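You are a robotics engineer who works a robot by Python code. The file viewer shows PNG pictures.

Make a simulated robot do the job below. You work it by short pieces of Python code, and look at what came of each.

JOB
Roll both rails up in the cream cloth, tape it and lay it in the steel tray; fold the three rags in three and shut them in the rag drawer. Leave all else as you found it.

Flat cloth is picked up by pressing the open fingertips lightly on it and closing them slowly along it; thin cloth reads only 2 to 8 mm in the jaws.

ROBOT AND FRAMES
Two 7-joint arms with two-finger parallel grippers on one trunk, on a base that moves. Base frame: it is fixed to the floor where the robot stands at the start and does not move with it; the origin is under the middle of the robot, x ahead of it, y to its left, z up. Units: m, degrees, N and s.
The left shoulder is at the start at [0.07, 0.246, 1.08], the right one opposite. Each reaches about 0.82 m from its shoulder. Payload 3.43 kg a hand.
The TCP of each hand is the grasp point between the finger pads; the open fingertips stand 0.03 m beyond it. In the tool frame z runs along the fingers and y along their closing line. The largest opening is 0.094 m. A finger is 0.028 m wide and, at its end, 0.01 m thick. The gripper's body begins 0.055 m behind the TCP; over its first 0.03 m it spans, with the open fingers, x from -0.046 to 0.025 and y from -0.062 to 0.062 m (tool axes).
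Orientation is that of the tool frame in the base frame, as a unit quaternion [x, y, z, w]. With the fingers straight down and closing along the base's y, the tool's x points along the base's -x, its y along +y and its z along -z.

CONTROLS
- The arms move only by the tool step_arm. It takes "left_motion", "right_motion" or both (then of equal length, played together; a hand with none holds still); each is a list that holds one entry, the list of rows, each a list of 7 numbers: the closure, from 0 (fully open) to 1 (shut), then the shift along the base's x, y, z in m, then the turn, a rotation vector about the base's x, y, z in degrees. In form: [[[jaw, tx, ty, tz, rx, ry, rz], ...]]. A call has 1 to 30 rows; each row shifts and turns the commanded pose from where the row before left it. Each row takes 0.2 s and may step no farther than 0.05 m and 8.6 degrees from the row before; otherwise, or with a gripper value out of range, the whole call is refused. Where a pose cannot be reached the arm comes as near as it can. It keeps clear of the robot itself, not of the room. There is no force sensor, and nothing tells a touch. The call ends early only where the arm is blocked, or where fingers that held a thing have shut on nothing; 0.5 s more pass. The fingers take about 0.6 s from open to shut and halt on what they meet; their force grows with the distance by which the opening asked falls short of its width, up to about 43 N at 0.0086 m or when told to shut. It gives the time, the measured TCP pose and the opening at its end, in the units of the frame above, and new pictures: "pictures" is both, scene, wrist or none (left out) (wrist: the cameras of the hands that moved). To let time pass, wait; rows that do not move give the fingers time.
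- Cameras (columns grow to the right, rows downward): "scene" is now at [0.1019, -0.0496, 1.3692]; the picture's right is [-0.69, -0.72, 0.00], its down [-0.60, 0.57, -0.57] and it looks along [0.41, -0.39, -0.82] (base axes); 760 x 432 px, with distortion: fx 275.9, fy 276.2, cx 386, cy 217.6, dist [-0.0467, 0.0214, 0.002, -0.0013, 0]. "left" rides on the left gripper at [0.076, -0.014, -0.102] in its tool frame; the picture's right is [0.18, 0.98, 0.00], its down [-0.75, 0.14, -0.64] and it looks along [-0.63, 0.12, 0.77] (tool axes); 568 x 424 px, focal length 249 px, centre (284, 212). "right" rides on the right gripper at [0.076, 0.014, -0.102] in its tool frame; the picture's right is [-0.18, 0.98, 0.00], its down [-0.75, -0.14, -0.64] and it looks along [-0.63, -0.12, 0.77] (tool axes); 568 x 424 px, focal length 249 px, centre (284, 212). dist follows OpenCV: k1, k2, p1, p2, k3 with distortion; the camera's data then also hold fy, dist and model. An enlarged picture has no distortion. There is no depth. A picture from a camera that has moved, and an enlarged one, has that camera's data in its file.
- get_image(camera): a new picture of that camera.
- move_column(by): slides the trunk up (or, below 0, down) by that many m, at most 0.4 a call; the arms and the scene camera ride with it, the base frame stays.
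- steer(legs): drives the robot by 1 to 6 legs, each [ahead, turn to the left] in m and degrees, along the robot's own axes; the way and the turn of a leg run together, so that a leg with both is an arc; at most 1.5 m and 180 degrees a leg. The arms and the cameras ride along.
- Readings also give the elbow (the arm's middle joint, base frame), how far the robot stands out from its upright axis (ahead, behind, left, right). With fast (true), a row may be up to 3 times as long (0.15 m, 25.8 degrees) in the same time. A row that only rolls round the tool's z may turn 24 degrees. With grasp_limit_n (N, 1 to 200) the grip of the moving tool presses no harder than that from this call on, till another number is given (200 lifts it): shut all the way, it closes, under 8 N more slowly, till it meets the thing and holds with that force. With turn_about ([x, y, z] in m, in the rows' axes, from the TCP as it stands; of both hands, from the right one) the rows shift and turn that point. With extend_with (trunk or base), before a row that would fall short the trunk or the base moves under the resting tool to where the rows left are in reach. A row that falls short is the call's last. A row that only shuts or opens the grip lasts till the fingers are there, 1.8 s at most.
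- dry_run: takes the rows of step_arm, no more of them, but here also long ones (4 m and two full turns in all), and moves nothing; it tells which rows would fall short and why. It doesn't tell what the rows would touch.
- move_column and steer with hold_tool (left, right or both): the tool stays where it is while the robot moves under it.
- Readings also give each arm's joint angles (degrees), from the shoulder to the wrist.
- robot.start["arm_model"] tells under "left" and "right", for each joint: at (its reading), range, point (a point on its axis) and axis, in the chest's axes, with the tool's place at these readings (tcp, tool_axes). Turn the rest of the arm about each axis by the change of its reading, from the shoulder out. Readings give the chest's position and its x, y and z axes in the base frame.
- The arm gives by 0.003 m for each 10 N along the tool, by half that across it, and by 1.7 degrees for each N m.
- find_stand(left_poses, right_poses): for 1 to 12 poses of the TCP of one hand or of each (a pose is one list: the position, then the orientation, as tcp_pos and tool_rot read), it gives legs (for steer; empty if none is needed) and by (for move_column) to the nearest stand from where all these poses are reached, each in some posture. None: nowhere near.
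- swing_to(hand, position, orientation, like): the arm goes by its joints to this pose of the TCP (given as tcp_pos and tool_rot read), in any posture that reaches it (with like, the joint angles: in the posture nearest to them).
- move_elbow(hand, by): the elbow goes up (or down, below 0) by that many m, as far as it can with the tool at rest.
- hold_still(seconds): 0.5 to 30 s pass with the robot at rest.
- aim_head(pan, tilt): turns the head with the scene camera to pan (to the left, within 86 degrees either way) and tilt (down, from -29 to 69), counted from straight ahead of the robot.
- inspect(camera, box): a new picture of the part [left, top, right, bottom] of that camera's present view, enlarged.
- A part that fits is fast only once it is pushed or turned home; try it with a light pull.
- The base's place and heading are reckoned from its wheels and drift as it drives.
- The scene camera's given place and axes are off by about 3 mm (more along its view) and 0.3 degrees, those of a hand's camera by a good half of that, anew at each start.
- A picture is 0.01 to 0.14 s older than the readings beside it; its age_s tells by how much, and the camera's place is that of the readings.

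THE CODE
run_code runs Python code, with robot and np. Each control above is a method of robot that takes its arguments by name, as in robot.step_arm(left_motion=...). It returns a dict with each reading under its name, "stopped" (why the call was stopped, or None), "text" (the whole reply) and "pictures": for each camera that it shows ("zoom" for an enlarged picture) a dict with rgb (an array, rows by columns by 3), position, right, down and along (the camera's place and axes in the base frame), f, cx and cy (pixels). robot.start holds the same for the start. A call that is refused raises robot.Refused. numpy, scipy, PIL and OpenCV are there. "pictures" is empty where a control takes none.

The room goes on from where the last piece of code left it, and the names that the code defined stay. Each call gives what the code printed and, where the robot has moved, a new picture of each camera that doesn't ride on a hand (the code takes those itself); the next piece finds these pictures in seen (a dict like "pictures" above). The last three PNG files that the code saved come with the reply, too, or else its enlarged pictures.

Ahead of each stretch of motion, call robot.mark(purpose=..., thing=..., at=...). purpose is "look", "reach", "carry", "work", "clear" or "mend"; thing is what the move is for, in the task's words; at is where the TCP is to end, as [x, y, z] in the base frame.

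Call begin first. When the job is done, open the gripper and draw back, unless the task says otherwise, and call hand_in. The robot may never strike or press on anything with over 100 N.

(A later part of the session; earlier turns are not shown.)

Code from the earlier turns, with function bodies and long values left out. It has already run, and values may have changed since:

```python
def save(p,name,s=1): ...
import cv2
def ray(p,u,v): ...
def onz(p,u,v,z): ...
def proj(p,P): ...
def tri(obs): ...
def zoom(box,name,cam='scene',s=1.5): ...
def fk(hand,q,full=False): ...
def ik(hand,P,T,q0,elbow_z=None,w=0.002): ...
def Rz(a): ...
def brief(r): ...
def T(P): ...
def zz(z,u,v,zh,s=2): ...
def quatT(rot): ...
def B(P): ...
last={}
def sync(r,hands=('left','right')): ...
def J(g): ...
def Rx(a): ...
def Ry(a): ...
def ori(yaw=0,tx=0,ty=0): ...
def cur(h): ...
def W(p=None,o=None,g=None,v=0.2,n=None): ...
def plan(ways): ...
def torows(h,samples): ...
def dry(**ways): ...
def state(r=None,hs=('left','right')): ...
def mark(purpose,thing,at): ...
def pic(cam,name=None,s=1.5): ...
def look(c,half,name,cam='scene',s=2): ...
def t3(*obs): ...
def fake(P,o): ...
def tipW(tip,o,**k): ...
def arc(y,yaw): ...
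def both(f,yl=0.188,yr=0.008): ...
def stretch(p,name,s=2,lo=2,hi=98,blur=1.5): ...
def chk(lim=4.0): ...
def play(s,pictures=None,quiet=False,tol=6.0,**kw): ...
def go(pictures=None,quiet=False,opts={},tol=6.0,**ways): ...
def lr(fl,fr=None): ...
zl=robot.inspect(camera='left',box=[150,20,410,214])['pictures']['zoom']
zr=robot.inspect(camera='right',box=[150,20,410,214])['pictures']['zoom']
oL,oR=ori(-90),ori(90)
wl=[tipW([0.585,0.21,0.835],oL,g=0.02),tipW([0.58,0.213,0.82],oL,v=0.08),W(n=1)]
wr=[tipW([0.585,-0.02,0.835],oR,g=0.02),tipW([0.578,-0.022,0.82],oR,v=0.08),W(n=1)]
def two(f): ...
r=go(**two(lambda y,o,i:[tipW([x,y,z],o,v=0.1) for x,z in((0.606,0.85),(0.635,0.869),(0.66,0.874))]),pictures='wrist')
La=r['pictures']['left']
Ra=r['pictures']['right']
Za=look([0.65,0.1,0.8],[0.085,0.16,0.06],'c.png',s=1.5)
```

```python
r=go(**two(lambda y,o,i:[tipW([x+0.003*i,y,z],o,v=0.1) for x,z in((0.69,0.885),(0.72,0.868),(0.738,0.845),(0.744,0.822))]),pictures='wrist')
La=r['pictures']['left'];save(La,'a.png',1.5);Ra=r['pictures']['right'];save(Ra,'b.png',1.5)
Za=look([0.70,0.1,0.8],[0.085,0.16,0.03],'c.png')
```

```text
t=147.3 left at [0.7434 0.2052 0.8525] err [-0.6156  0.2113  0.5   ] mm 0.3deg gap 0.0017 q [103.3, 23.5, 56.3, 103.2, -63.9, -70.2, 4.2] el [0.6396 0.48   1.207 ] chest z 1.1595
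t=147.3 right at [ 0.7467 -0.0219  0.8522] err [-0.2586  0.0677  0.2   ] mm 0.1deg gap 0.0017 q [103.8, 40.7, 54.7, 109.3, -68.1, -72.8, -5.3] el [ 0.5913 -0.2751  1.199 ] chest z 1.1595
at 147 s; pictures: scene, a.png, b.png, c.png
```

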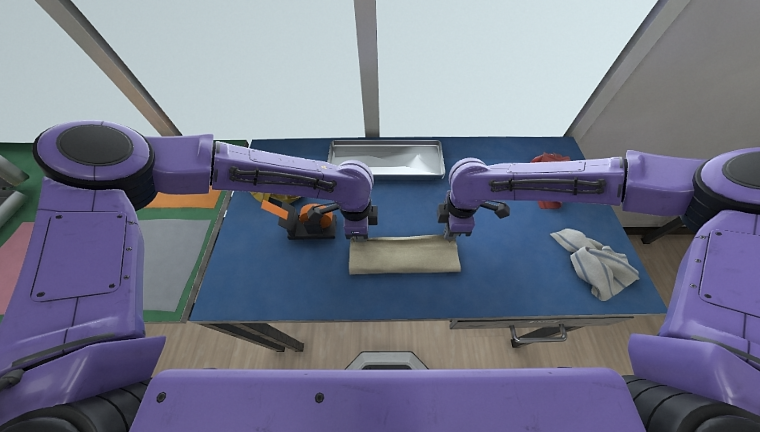

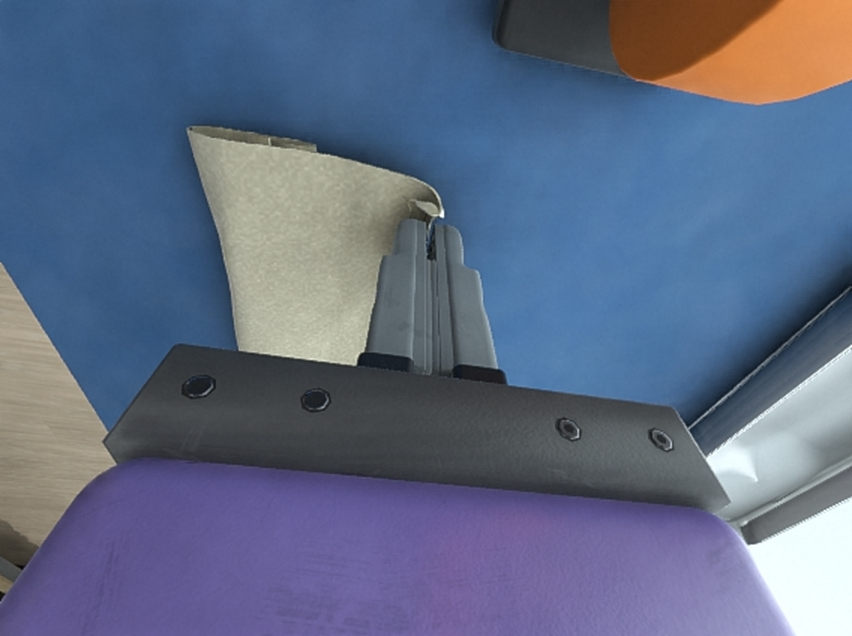

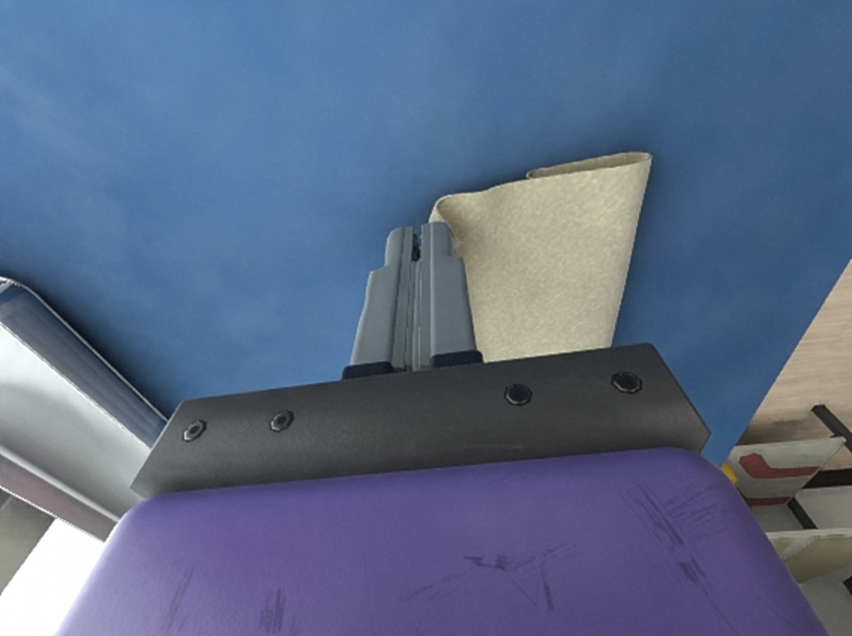

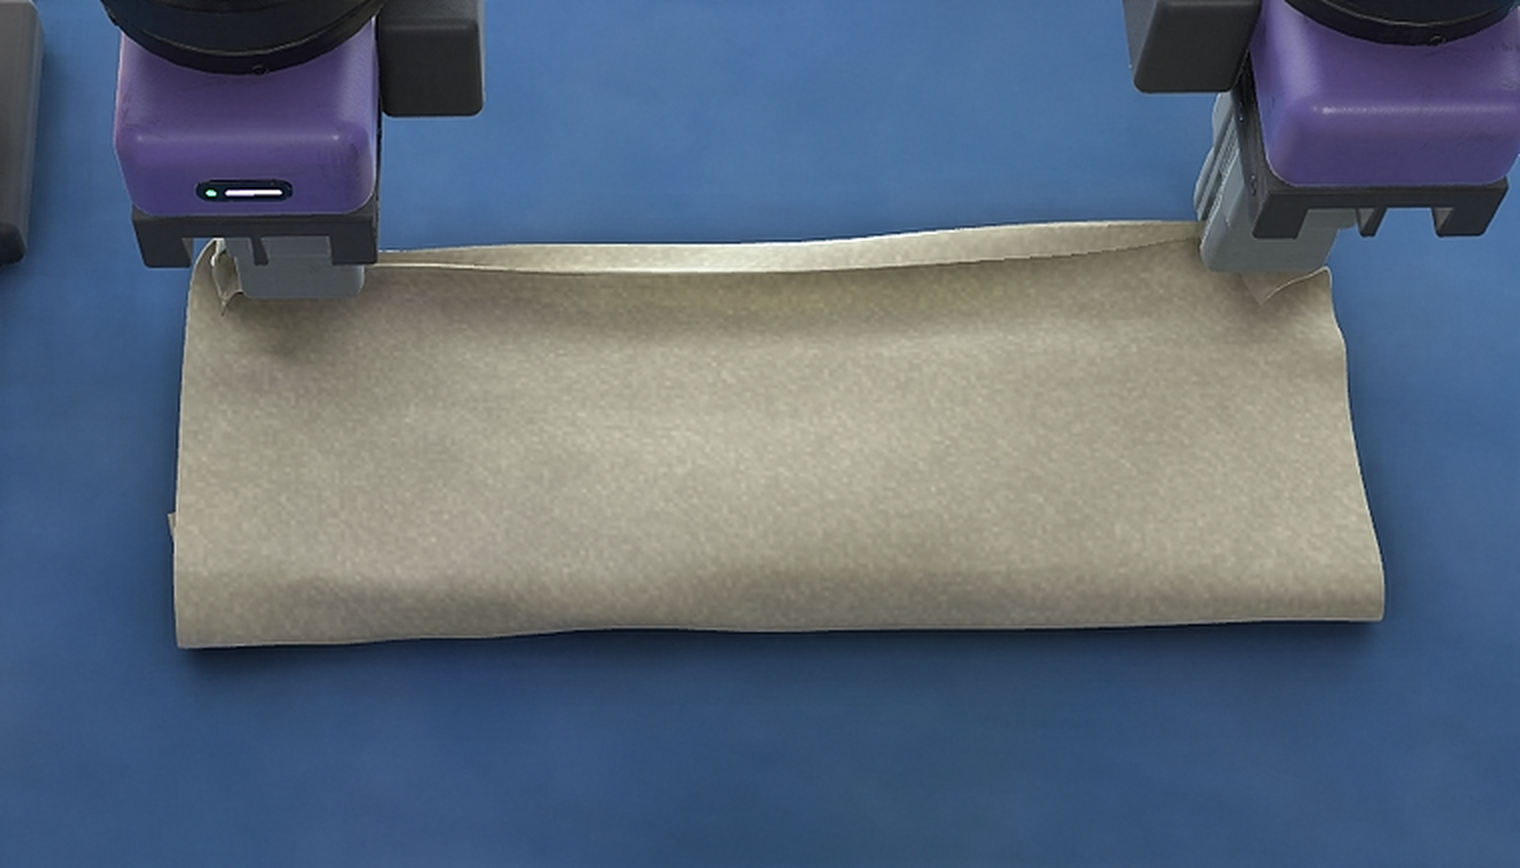

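```python
print([zz(Za,u,v,0.807) for u,v in((185,645),(450,635),(780,628),(1100,624),(1378,618))])
r=go(**two(lambda y,o,i:[tipW([0.754+0.008*i,y,0.806],o,v=0.04),W(n=1)]))
Za=look([0.70,0.1,0.8],[0.085,0.16,0.03],'a.png')
La=pic('left','b.png');Ra=pic('right','c.png')
```

```text
[array([0.6514, 0.2277, 0.807 ]), array([0.653 , 0.1683, 0.807 ]), array([0.6538, 0.094 , 0.807 ]), array([0.6538, 0.0219, 0.807 ]), array([ 0.6544, -0.0409,  0.807 ])]
t=148.3 left at [0.7535 0.2053 0.8374] err [-0.4916  0.274   1.4   ] mm 0.4deg gap 0.0017 q [101.1, 22.3, 55.8, 99.8, -64.7, -68.9, 2.1] el [0.6423 0.4745 1.197 ] chest z 1.1596
t=148.3 right at [ 0.7622 -0.0213  0.8371] err [0.2262 0.7237 1.1   ] mm 0.1deg gap 0.0017 q [101.3, 38.4, 54.8, 104.5, -68.3, -71.2, -8.0] el [ 0.5988 -0.2655  1.19  ] chest z 1.1596
at 148 s; pictures: scene, a.png, b.png, c.png
```

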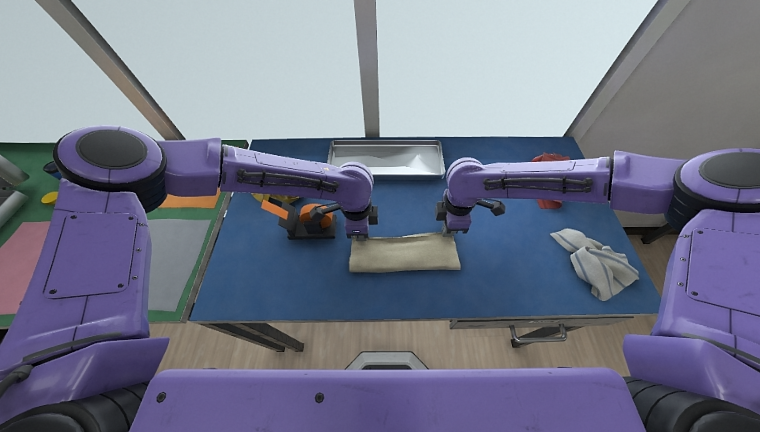

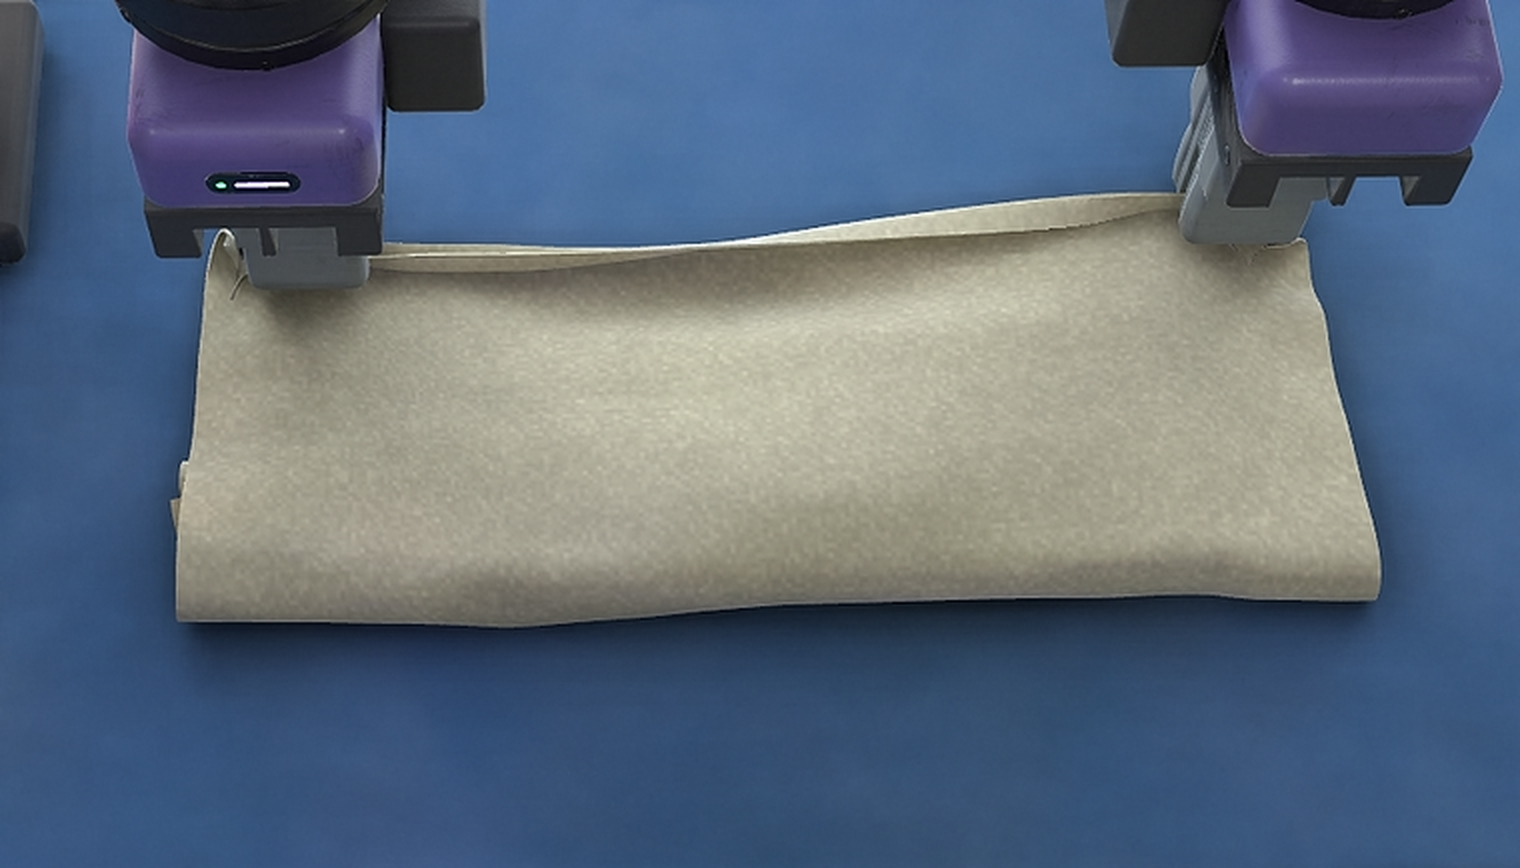

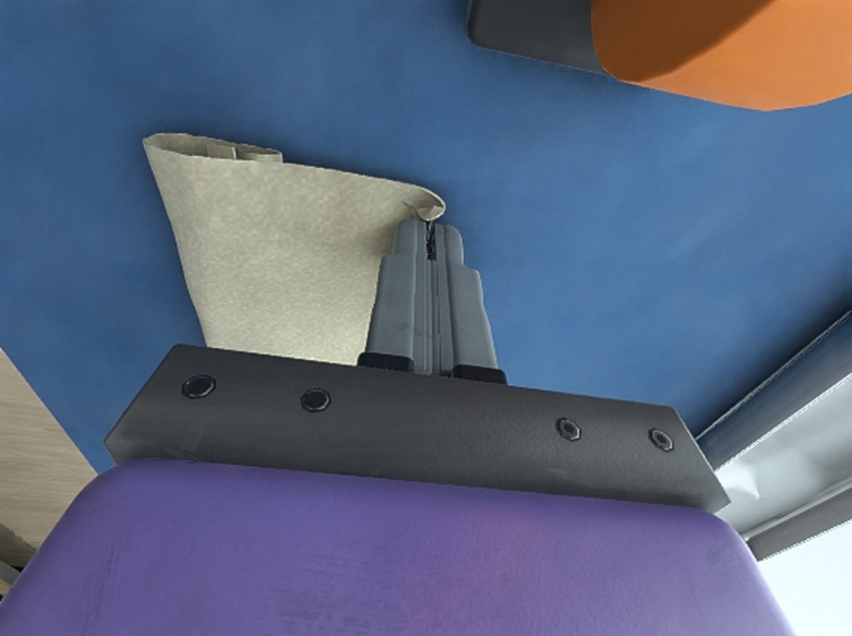

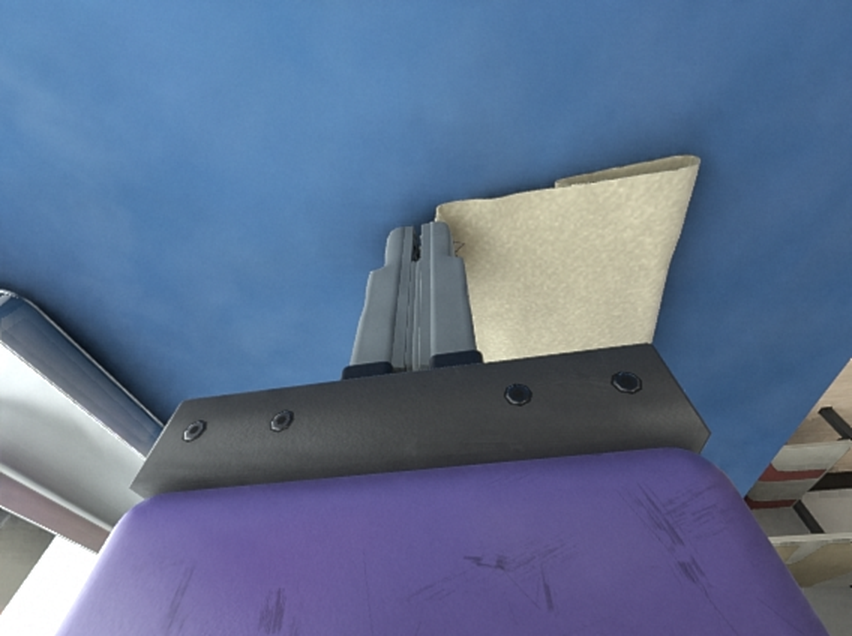

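```python
mark('clear','cream cloth',[0.78,0.205,0.87])
r=go(**two(lambda y,o,i:[tipW([0.758+0.008*i,y,0.8045],o,g=0.012,n=2),W(n=1),tipW([0.782+0.008*i,y,0.8035],o,v=0.04),tipW([0.785+0.008*i,y,0.84],o,v=0.12)]),quiet=True)
mark('reach','rails in the cloth',[0.678,0.08,0.87])
r=go(left=[tipW([0.76,0.24,0.91],oL,g=0.04)],right=[tipW([0.70,0.03,0.87],ori(91),g=0.05)],pictures='wrist')
Za=look([0.71,0.1,0.8],[0.085,0.16,0.03],'a.png')
La=r['pictures']['left'];save(La,'b.png',2);Ra=r['pictures']['right'];save(Ra,'c.png',2)
```

```text
t=151.9 left at [0.7595 0.2396 0.9405] err [-0.4747 -0.3654  0.5   ] mm 0.3deg gap 0.0397 q [113.8, 31.7, 58.7, 106.9, -52.0, -79.5, -0.3] el [0.6121 0.5186 1.251 ] chest z 1.1602
t=151.9 right at [0.7001 0.0292 0.9009] err [ 0.0659 -0.8467  0.9   ] mm 0.3deg gap 0.0498 q [110.6, 36.5, 57.1, 119.1, -63.5, -76.3, 6.7] el [ 0.5962 -0.2569  1.232 ] chest z 1.1602
at 152 s; pictures: scene, a.png, b.png, c.png
```

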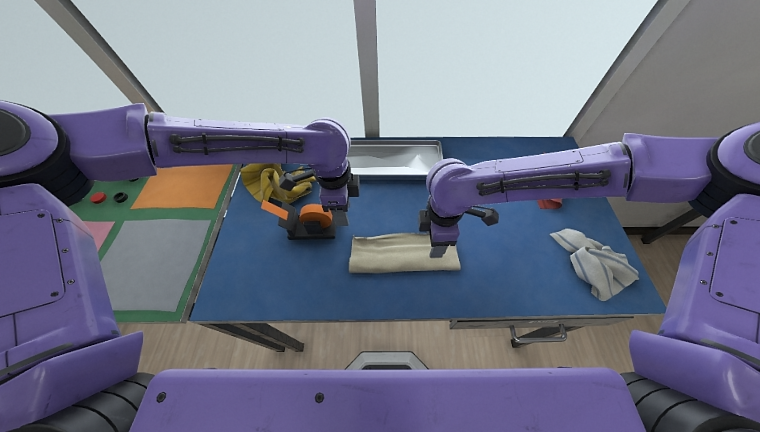

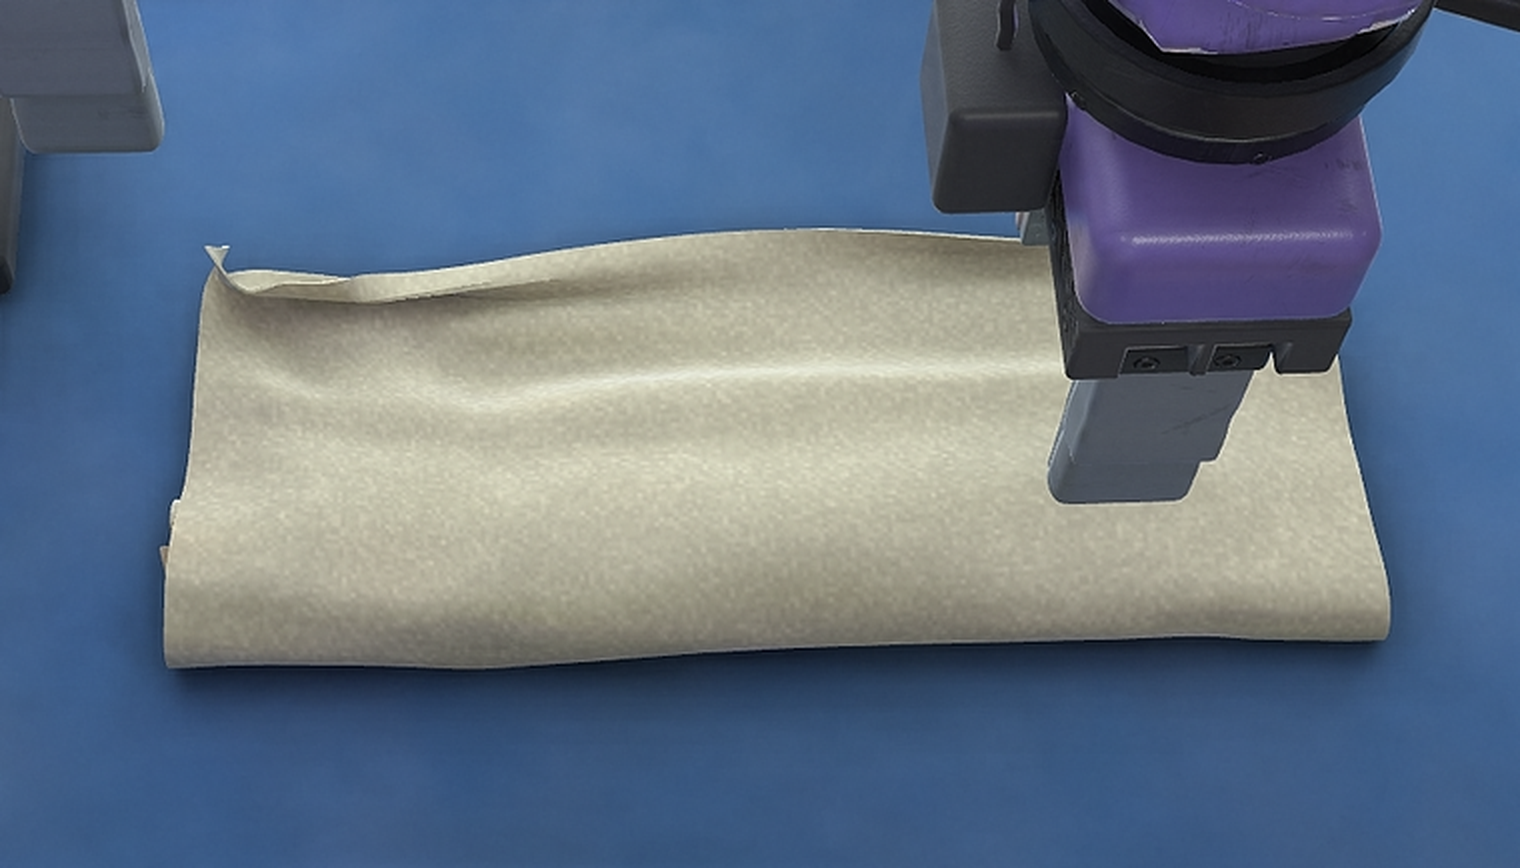

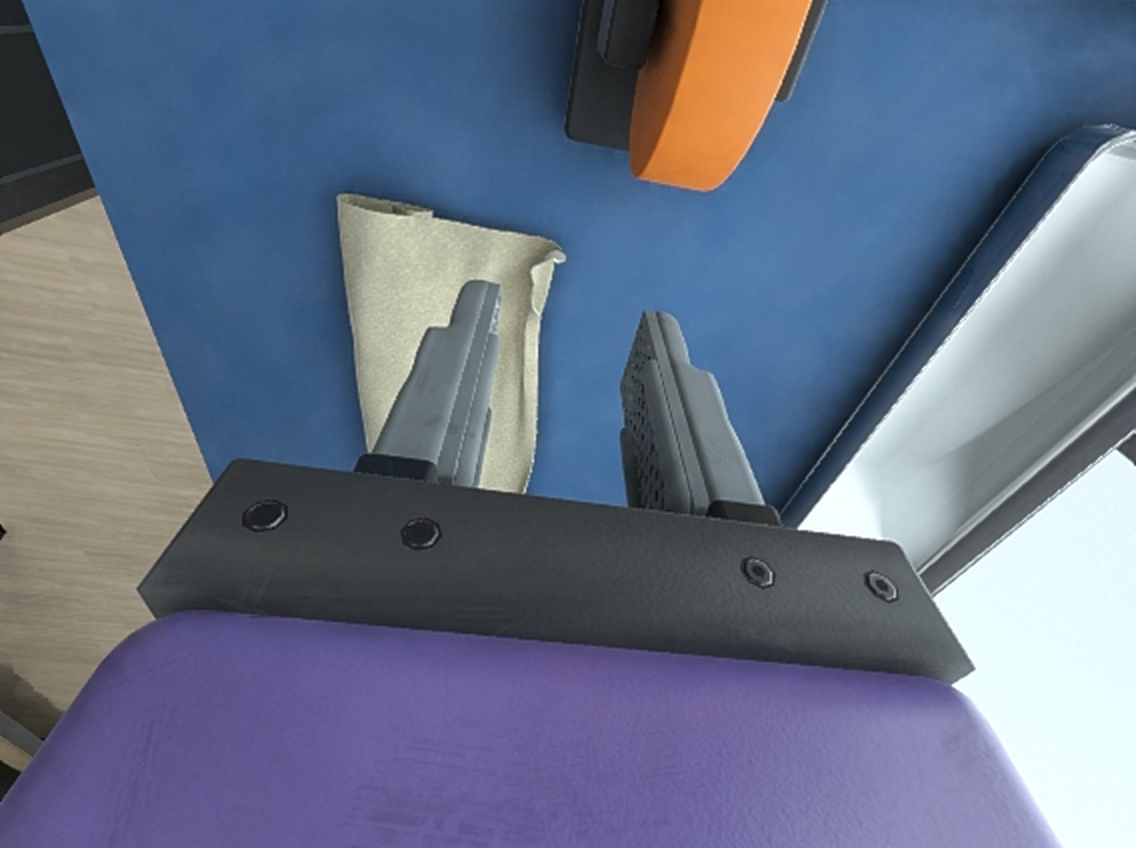

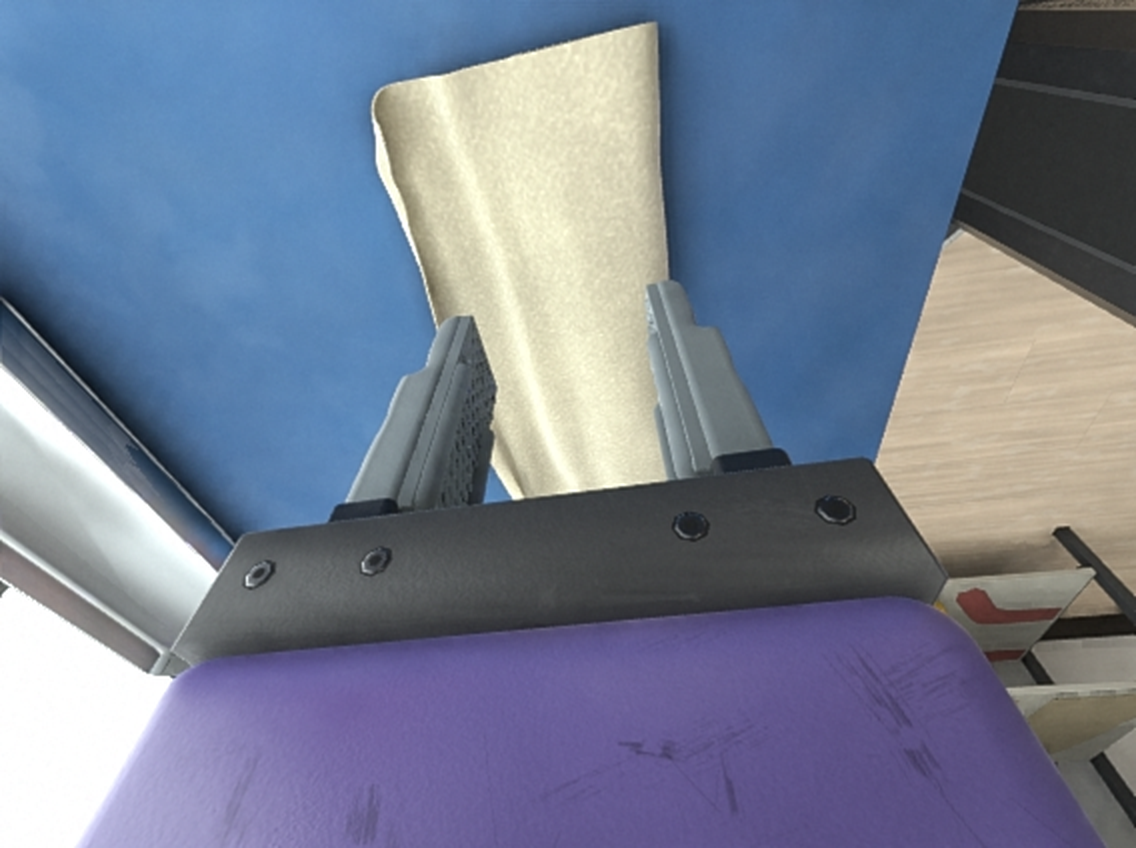

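```python
print([zz(Za,u,v,0.807) for u,v in((180,664),(480,666),(800,648),(1100,637),(1380,637))],zz(Za,176,500,0.808),zz(Ra,668,270,0.807))
oR=ori(91);YRr=0.079
down=[tipW([0.677,YRr,0.84],oR,g=0.048),tipW([0.677,YRr,0.818],oR,v=0.08)]
turn=[tipW([0.677,YRr,0.83],oR,v=0.06),tipW([0.71,YRr,0.88],ori(90,ty=-30)),tipW([0.75,YRr,0.92],ori(90,ty=-60)),tipW([0.78,YRr,0.94],ori(90,ty=-90))]
dry(right=down+turn)
r=go(right=down+[tipW([0.677,YRr,0.808],oR,v=0.04),W(n=1)],tol=3,quiet=True)
r=go(right=[tipW([0.677,YRr,0.8012],oR,v=0.04),W(n=1)],tol=3.5,pictures='wrist')
save(r['pictures']['right'],'a.png',1.5)
r=go(right=[tipW([0.6775,YRr,0.8008],oR,g=0.03,n=3),tipW([0.678,YRr,0.8005],oR,g=0,n=1),W(n=2)],opts=dict(grasp_limit_n=40),pictures='wrist')
save(r['pictures']['right'],'b.png',1.5)
```

```text
[array([0.6559, 0.2268, 0.807 ]), array([0.6546, 0.1602, 0.807 ]), array([0.6579, 0.0891, 0.807 ]), array([0.6596, 0.0221, 0.807 ]), array([ 0.6588, -0.0403,  0.807 ])] [0.6948 0.2297 0.808 ] [0.6622 0.041  0.807 ]
dry 17 rows: every row is in reach
t=154.2 right at [0.6774 0.079  0.8331] err [0.4004 0.0048 1.9   ] mm 0.2deg gap 0.0498 q [102.1, 24.3, 55.0, 114.5, -73.3, -68.7, 14.8] el [ 0.6307 -0.2024  1.2   ] chest z 1.1588
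t=156.3 right at [0.6776 0.0791 0.8327] err [-0.4083  0.0633  2.2   ] mm 0.6deg gap 0.0319 q [102.2, 24.2, 54.8, 114.6, -73.8, -68.5, 15.1] el [ 0.6305 -0.2015  1.2   ] chest z 1.1588
at 156 s; pictures: scene, a.png, b.png
```

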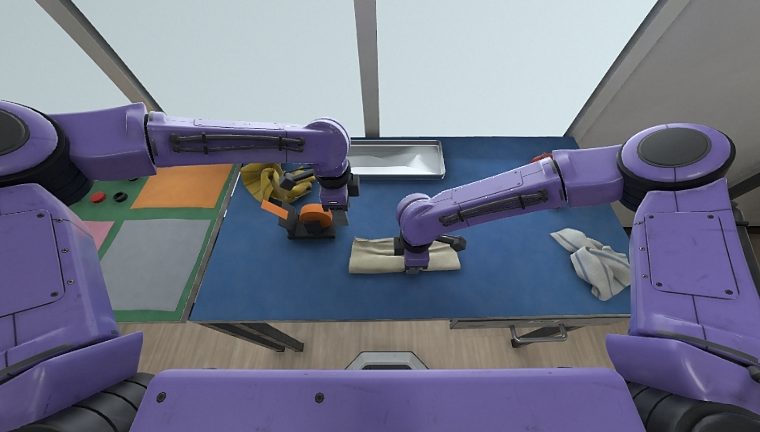

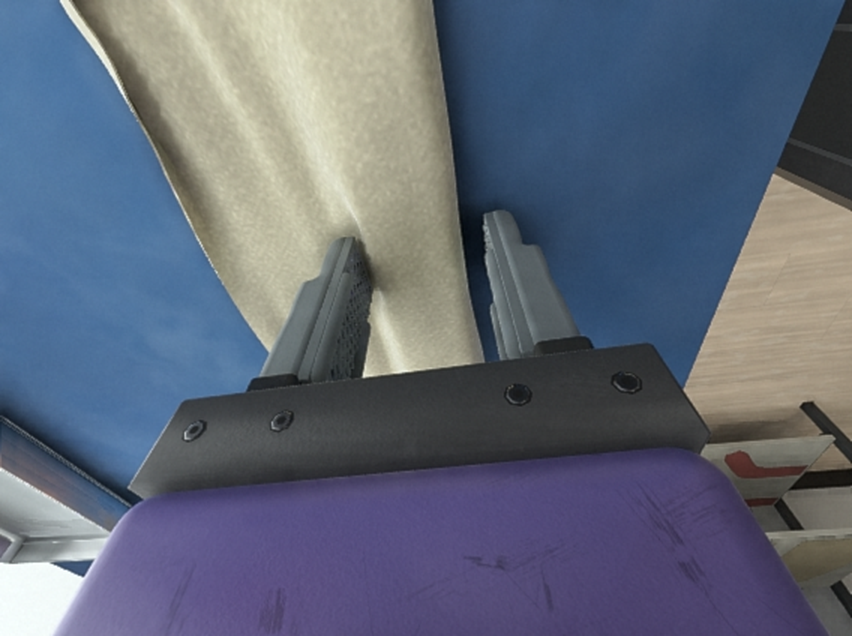

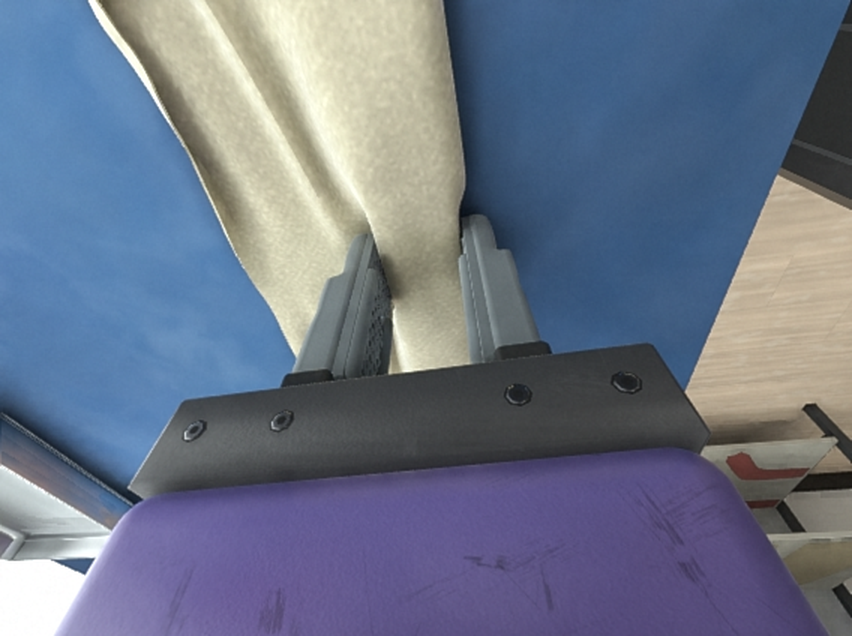

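```python
mark('work','rails in the cloth: roll over',[0.75,YRr,0.94])
r=go(right=[tipW([0.678,YRr,0.8145],oR,v=0.02),W(n=1)],pictures='wrist')
save(r['pictures']['right'],'a.png',1.5)
Za=look([0.69,0.1,0.8],[0.07,0.16,0.03],'b.png')
La=pic('left','c.png')
```

```text
t=157.5 right at [0.6784 0.0788 0.845 ] err [ 0.4073 -0.2102  0.5   ] mm 0.5deg gap 0.0319 q [103.2, 25.0, 56.0, 115.3, -71.8, -70.3, 15.0] el [ 0.6285 -0.2052  1.206 ] chest z 1.1598
at 158 s; pictures: scene, a.png, b.png, c.png
```

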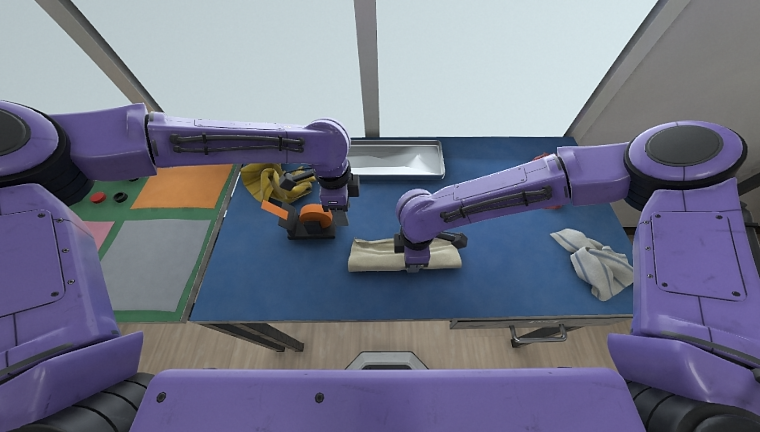

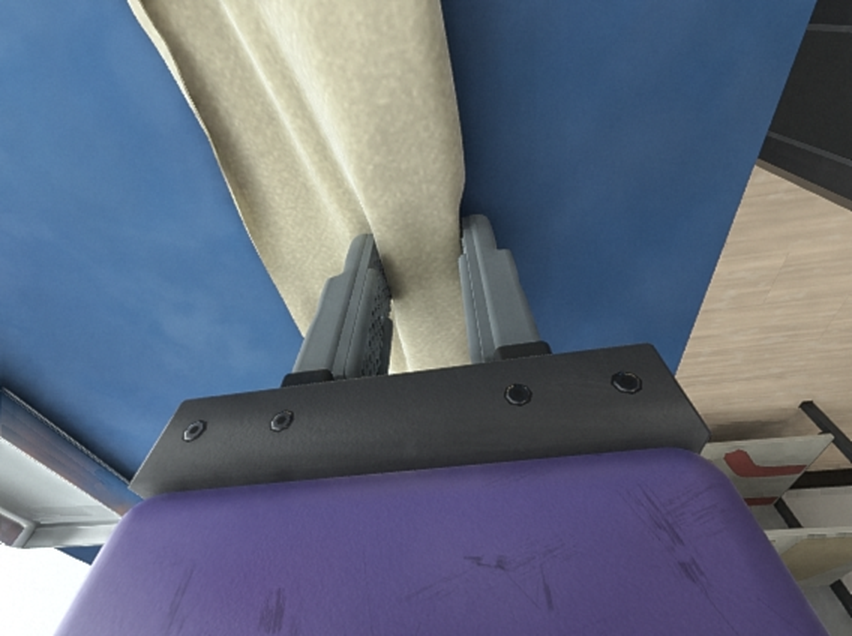

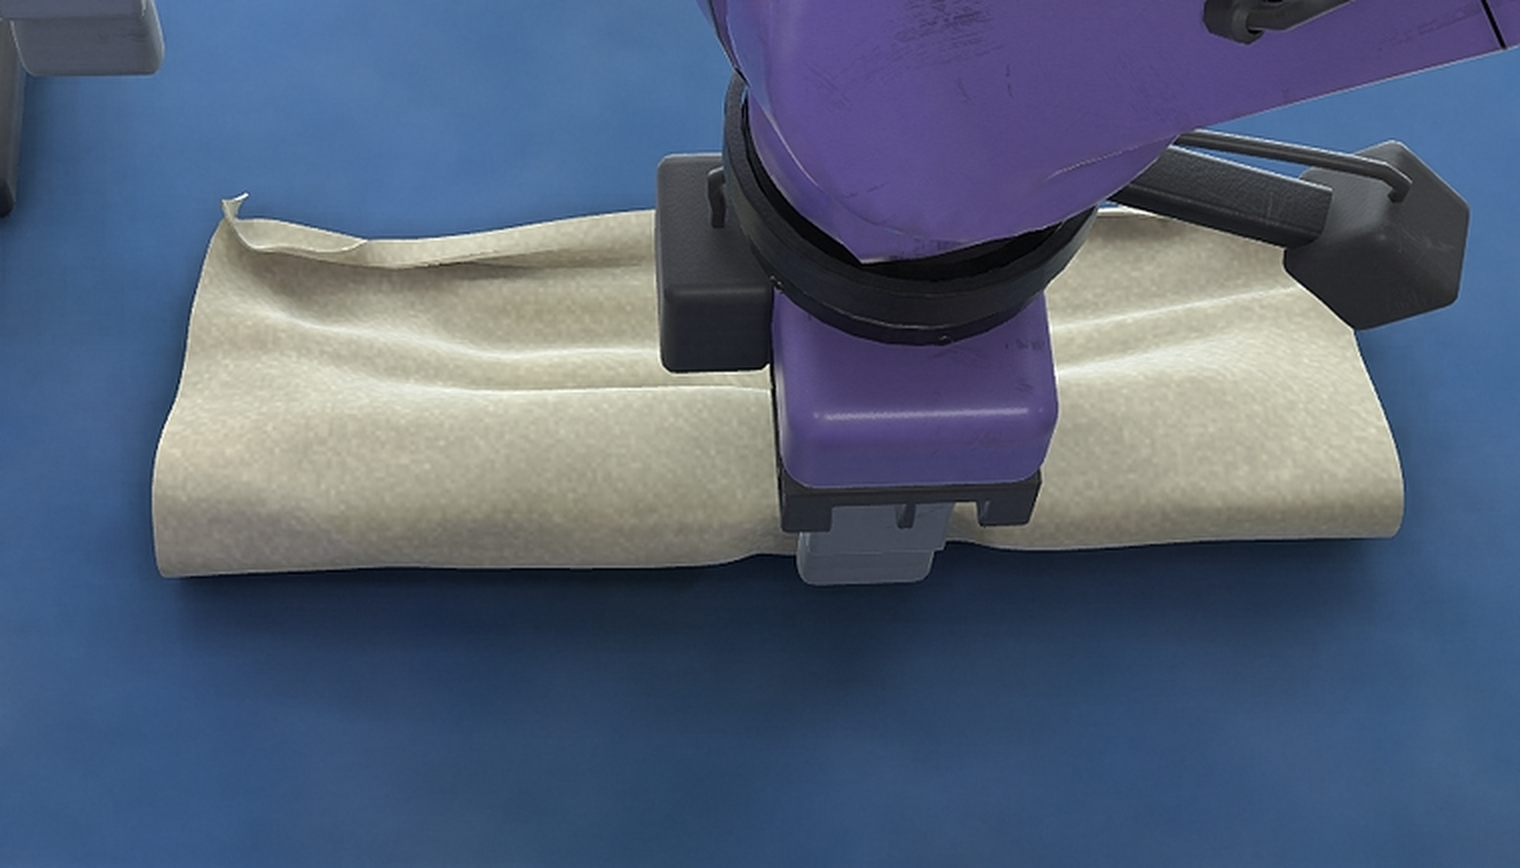

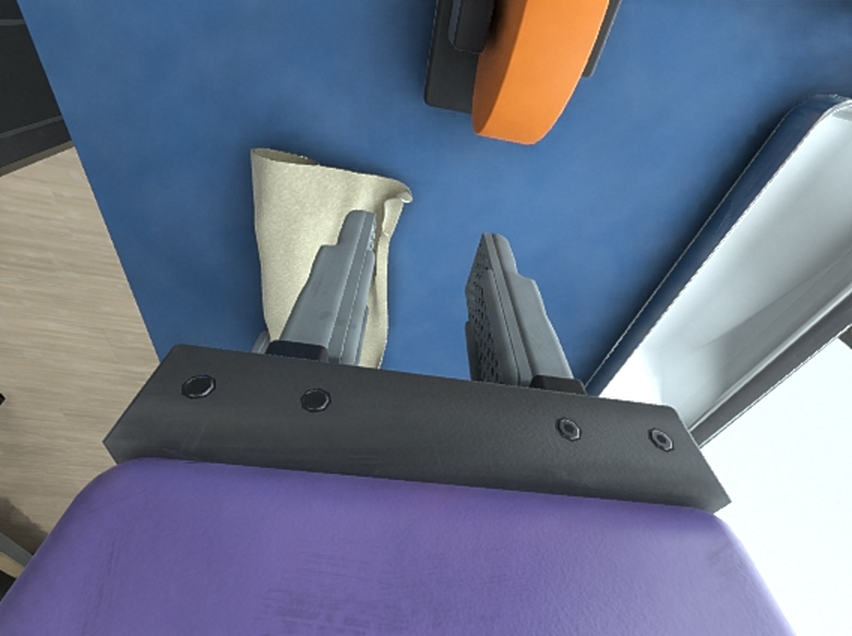

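```python
p0=pic('right');r=robot.hold_still(seconds=2);last.update(r);state(r,['right']);p1=pic('right')
print(np.abs(cv2.GaussianBlur(p0['rgb'].astype(float)-p1['rgb'],(0,0),2)).mean())
assert r['right_finger_gap']>0.031
r=go(right=[tipW([0.70,YRr,0.845],ori(90,ty=-25),v=0.08),tipW([0.73,YRr,0.875],ori(90,ty=-50),v=0.08)],pictures='wrist')
save(r['pictures']['right'],'a.png',1.5)
Za=look([0.73,0.1,0.83],[0.08,0.17,0.06],'b.png')
La=pic('left','c.png')
```

```text
t=159.5 right at [0.6783 0.0789 0.8449] err [ 0.2824 -0.1438  0.4   ] mm 0.4deg gap 0.0319 q [103.1, 24.9, 56.0, 115.3, -71.8, -70.3, 15.0] el [ 0.6285 -0.2052  1.206 ] chest z 1.1598
3.3221296769785513
t=161.8 right at [0.7072 0.079  0.8946] err [0.18   0.0176 0.3164] mm 0.2deg gap 0.0319 q [110.1, 15.5, 46.5, 133.0, -118.7, -95.0, 73.6] el [ 0.634  -0.1617  1.239 ] chest z 1.1604
at 162 s; pictures: scene, a.png, b.png, c.png
```

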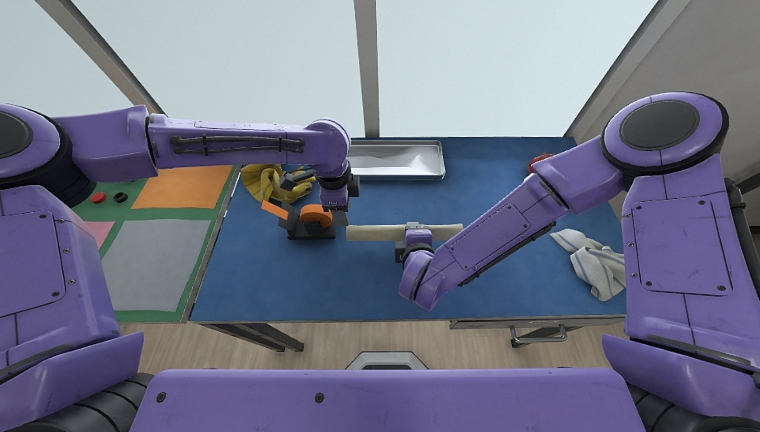

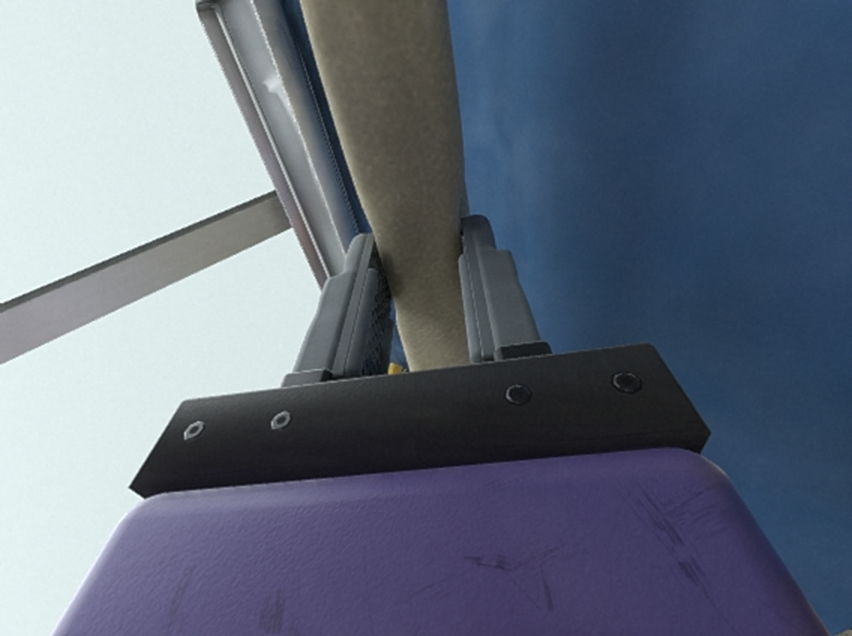

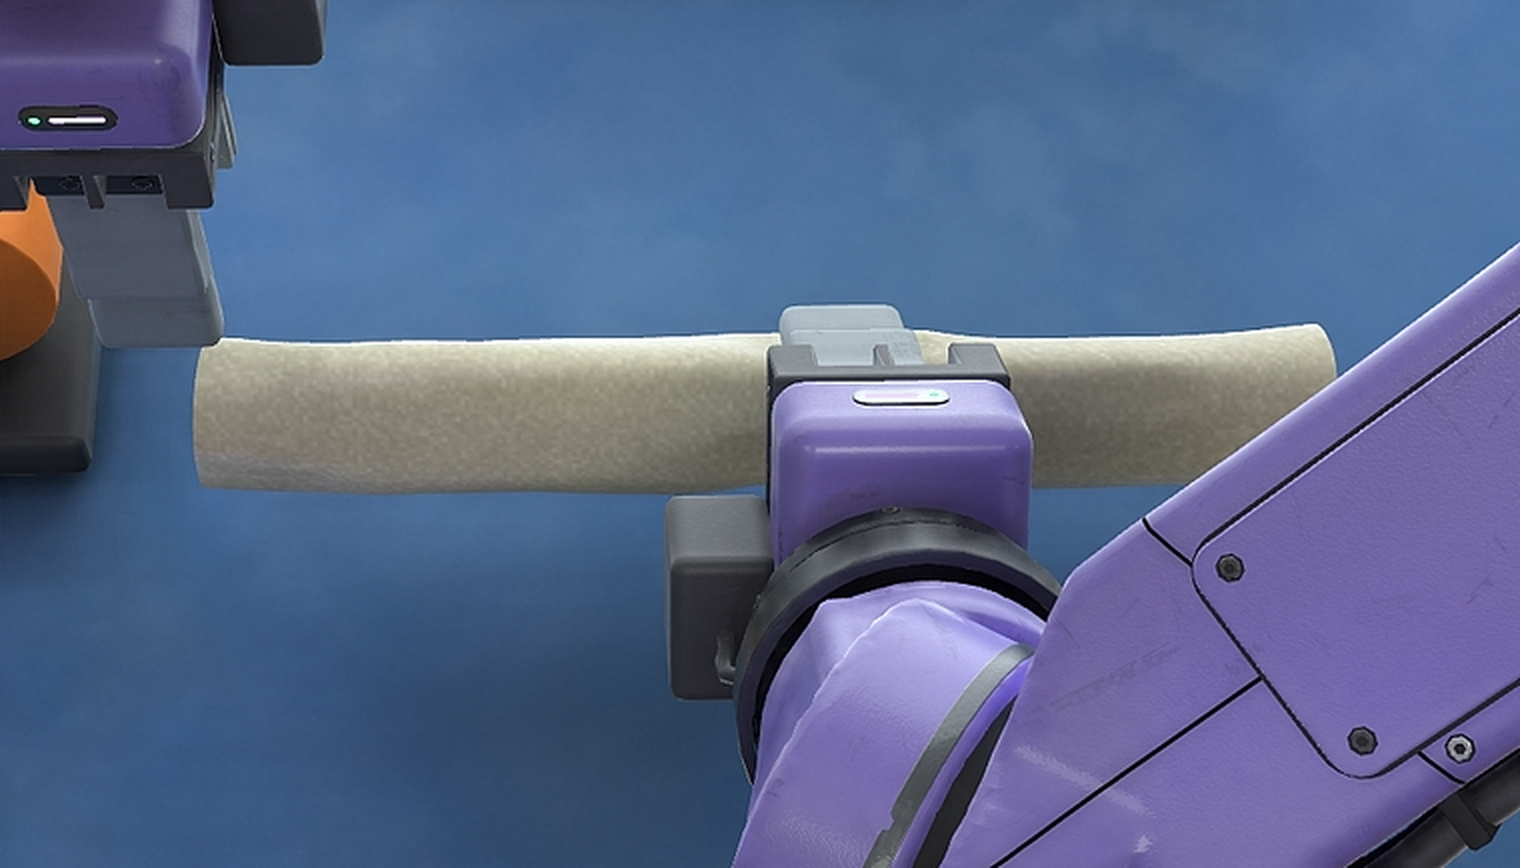

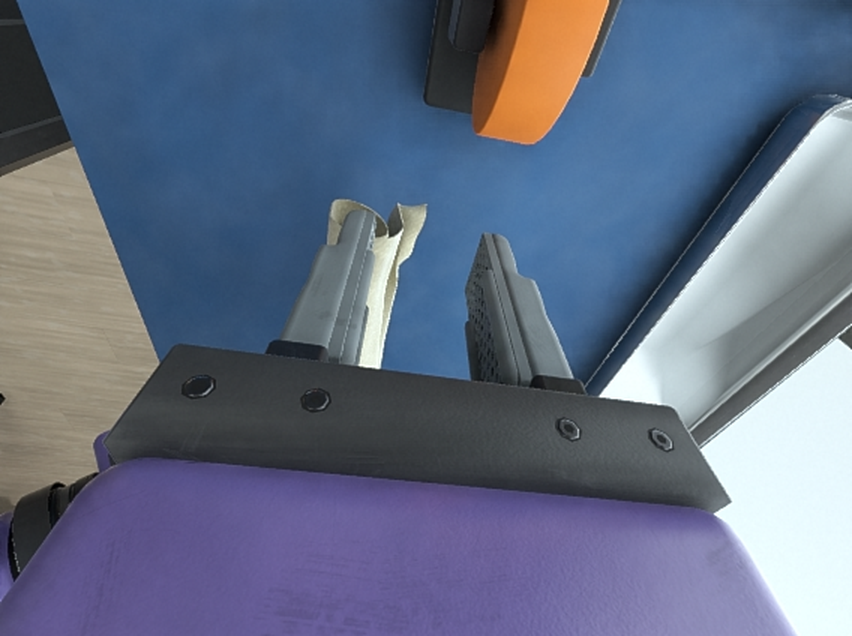

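```python
wl=[tipW([0.77,0.245,0.97],oL,v=0.15),tipW([0.785,0.24,0.99],oL)];wr=[tipW([0.755,YRr,0.90],ori(90,ty=-70),v=0.08),tipW([0.78,YRr,0.92],ori(90,ty=-90),v=0.08)]
r=go(left=wl,right=wr,pictures='wrist')
La=r['pictures']['left'];save(La,'a.png',2);Ra=r['pictures']['right'];save(Ra,'b.png',1.5)
Za=look([0.77,0.1,0.87],[0.05,0.17,0.08],'c.png')
```

```text
t=164.0 left at [0.7849 0.2399 1.0207] err [-0.1314 -0.1462  0.7   ] mm 0.4deg gap 0.0397 q [119.8, 31.1, 63.2, 100.3, -39.3, -90.7, -2.4] el [0.6019 0.5145 1.278 ] chest z 1.1599
t=164.0 right at [0.7503 0.0789 0.9203] err [ 0.3116 -0.0818  0.3   ] mm 0.4deg gap 0.0319 q [96.0, 8.5, 38.7, 121.2, -126.7, -143.7, 106.5] el [ 0.6503 -0.1295  1.167 ] chest z 1.1599
at 164 s; pictures: scene, a.png, b.png, c.png
```

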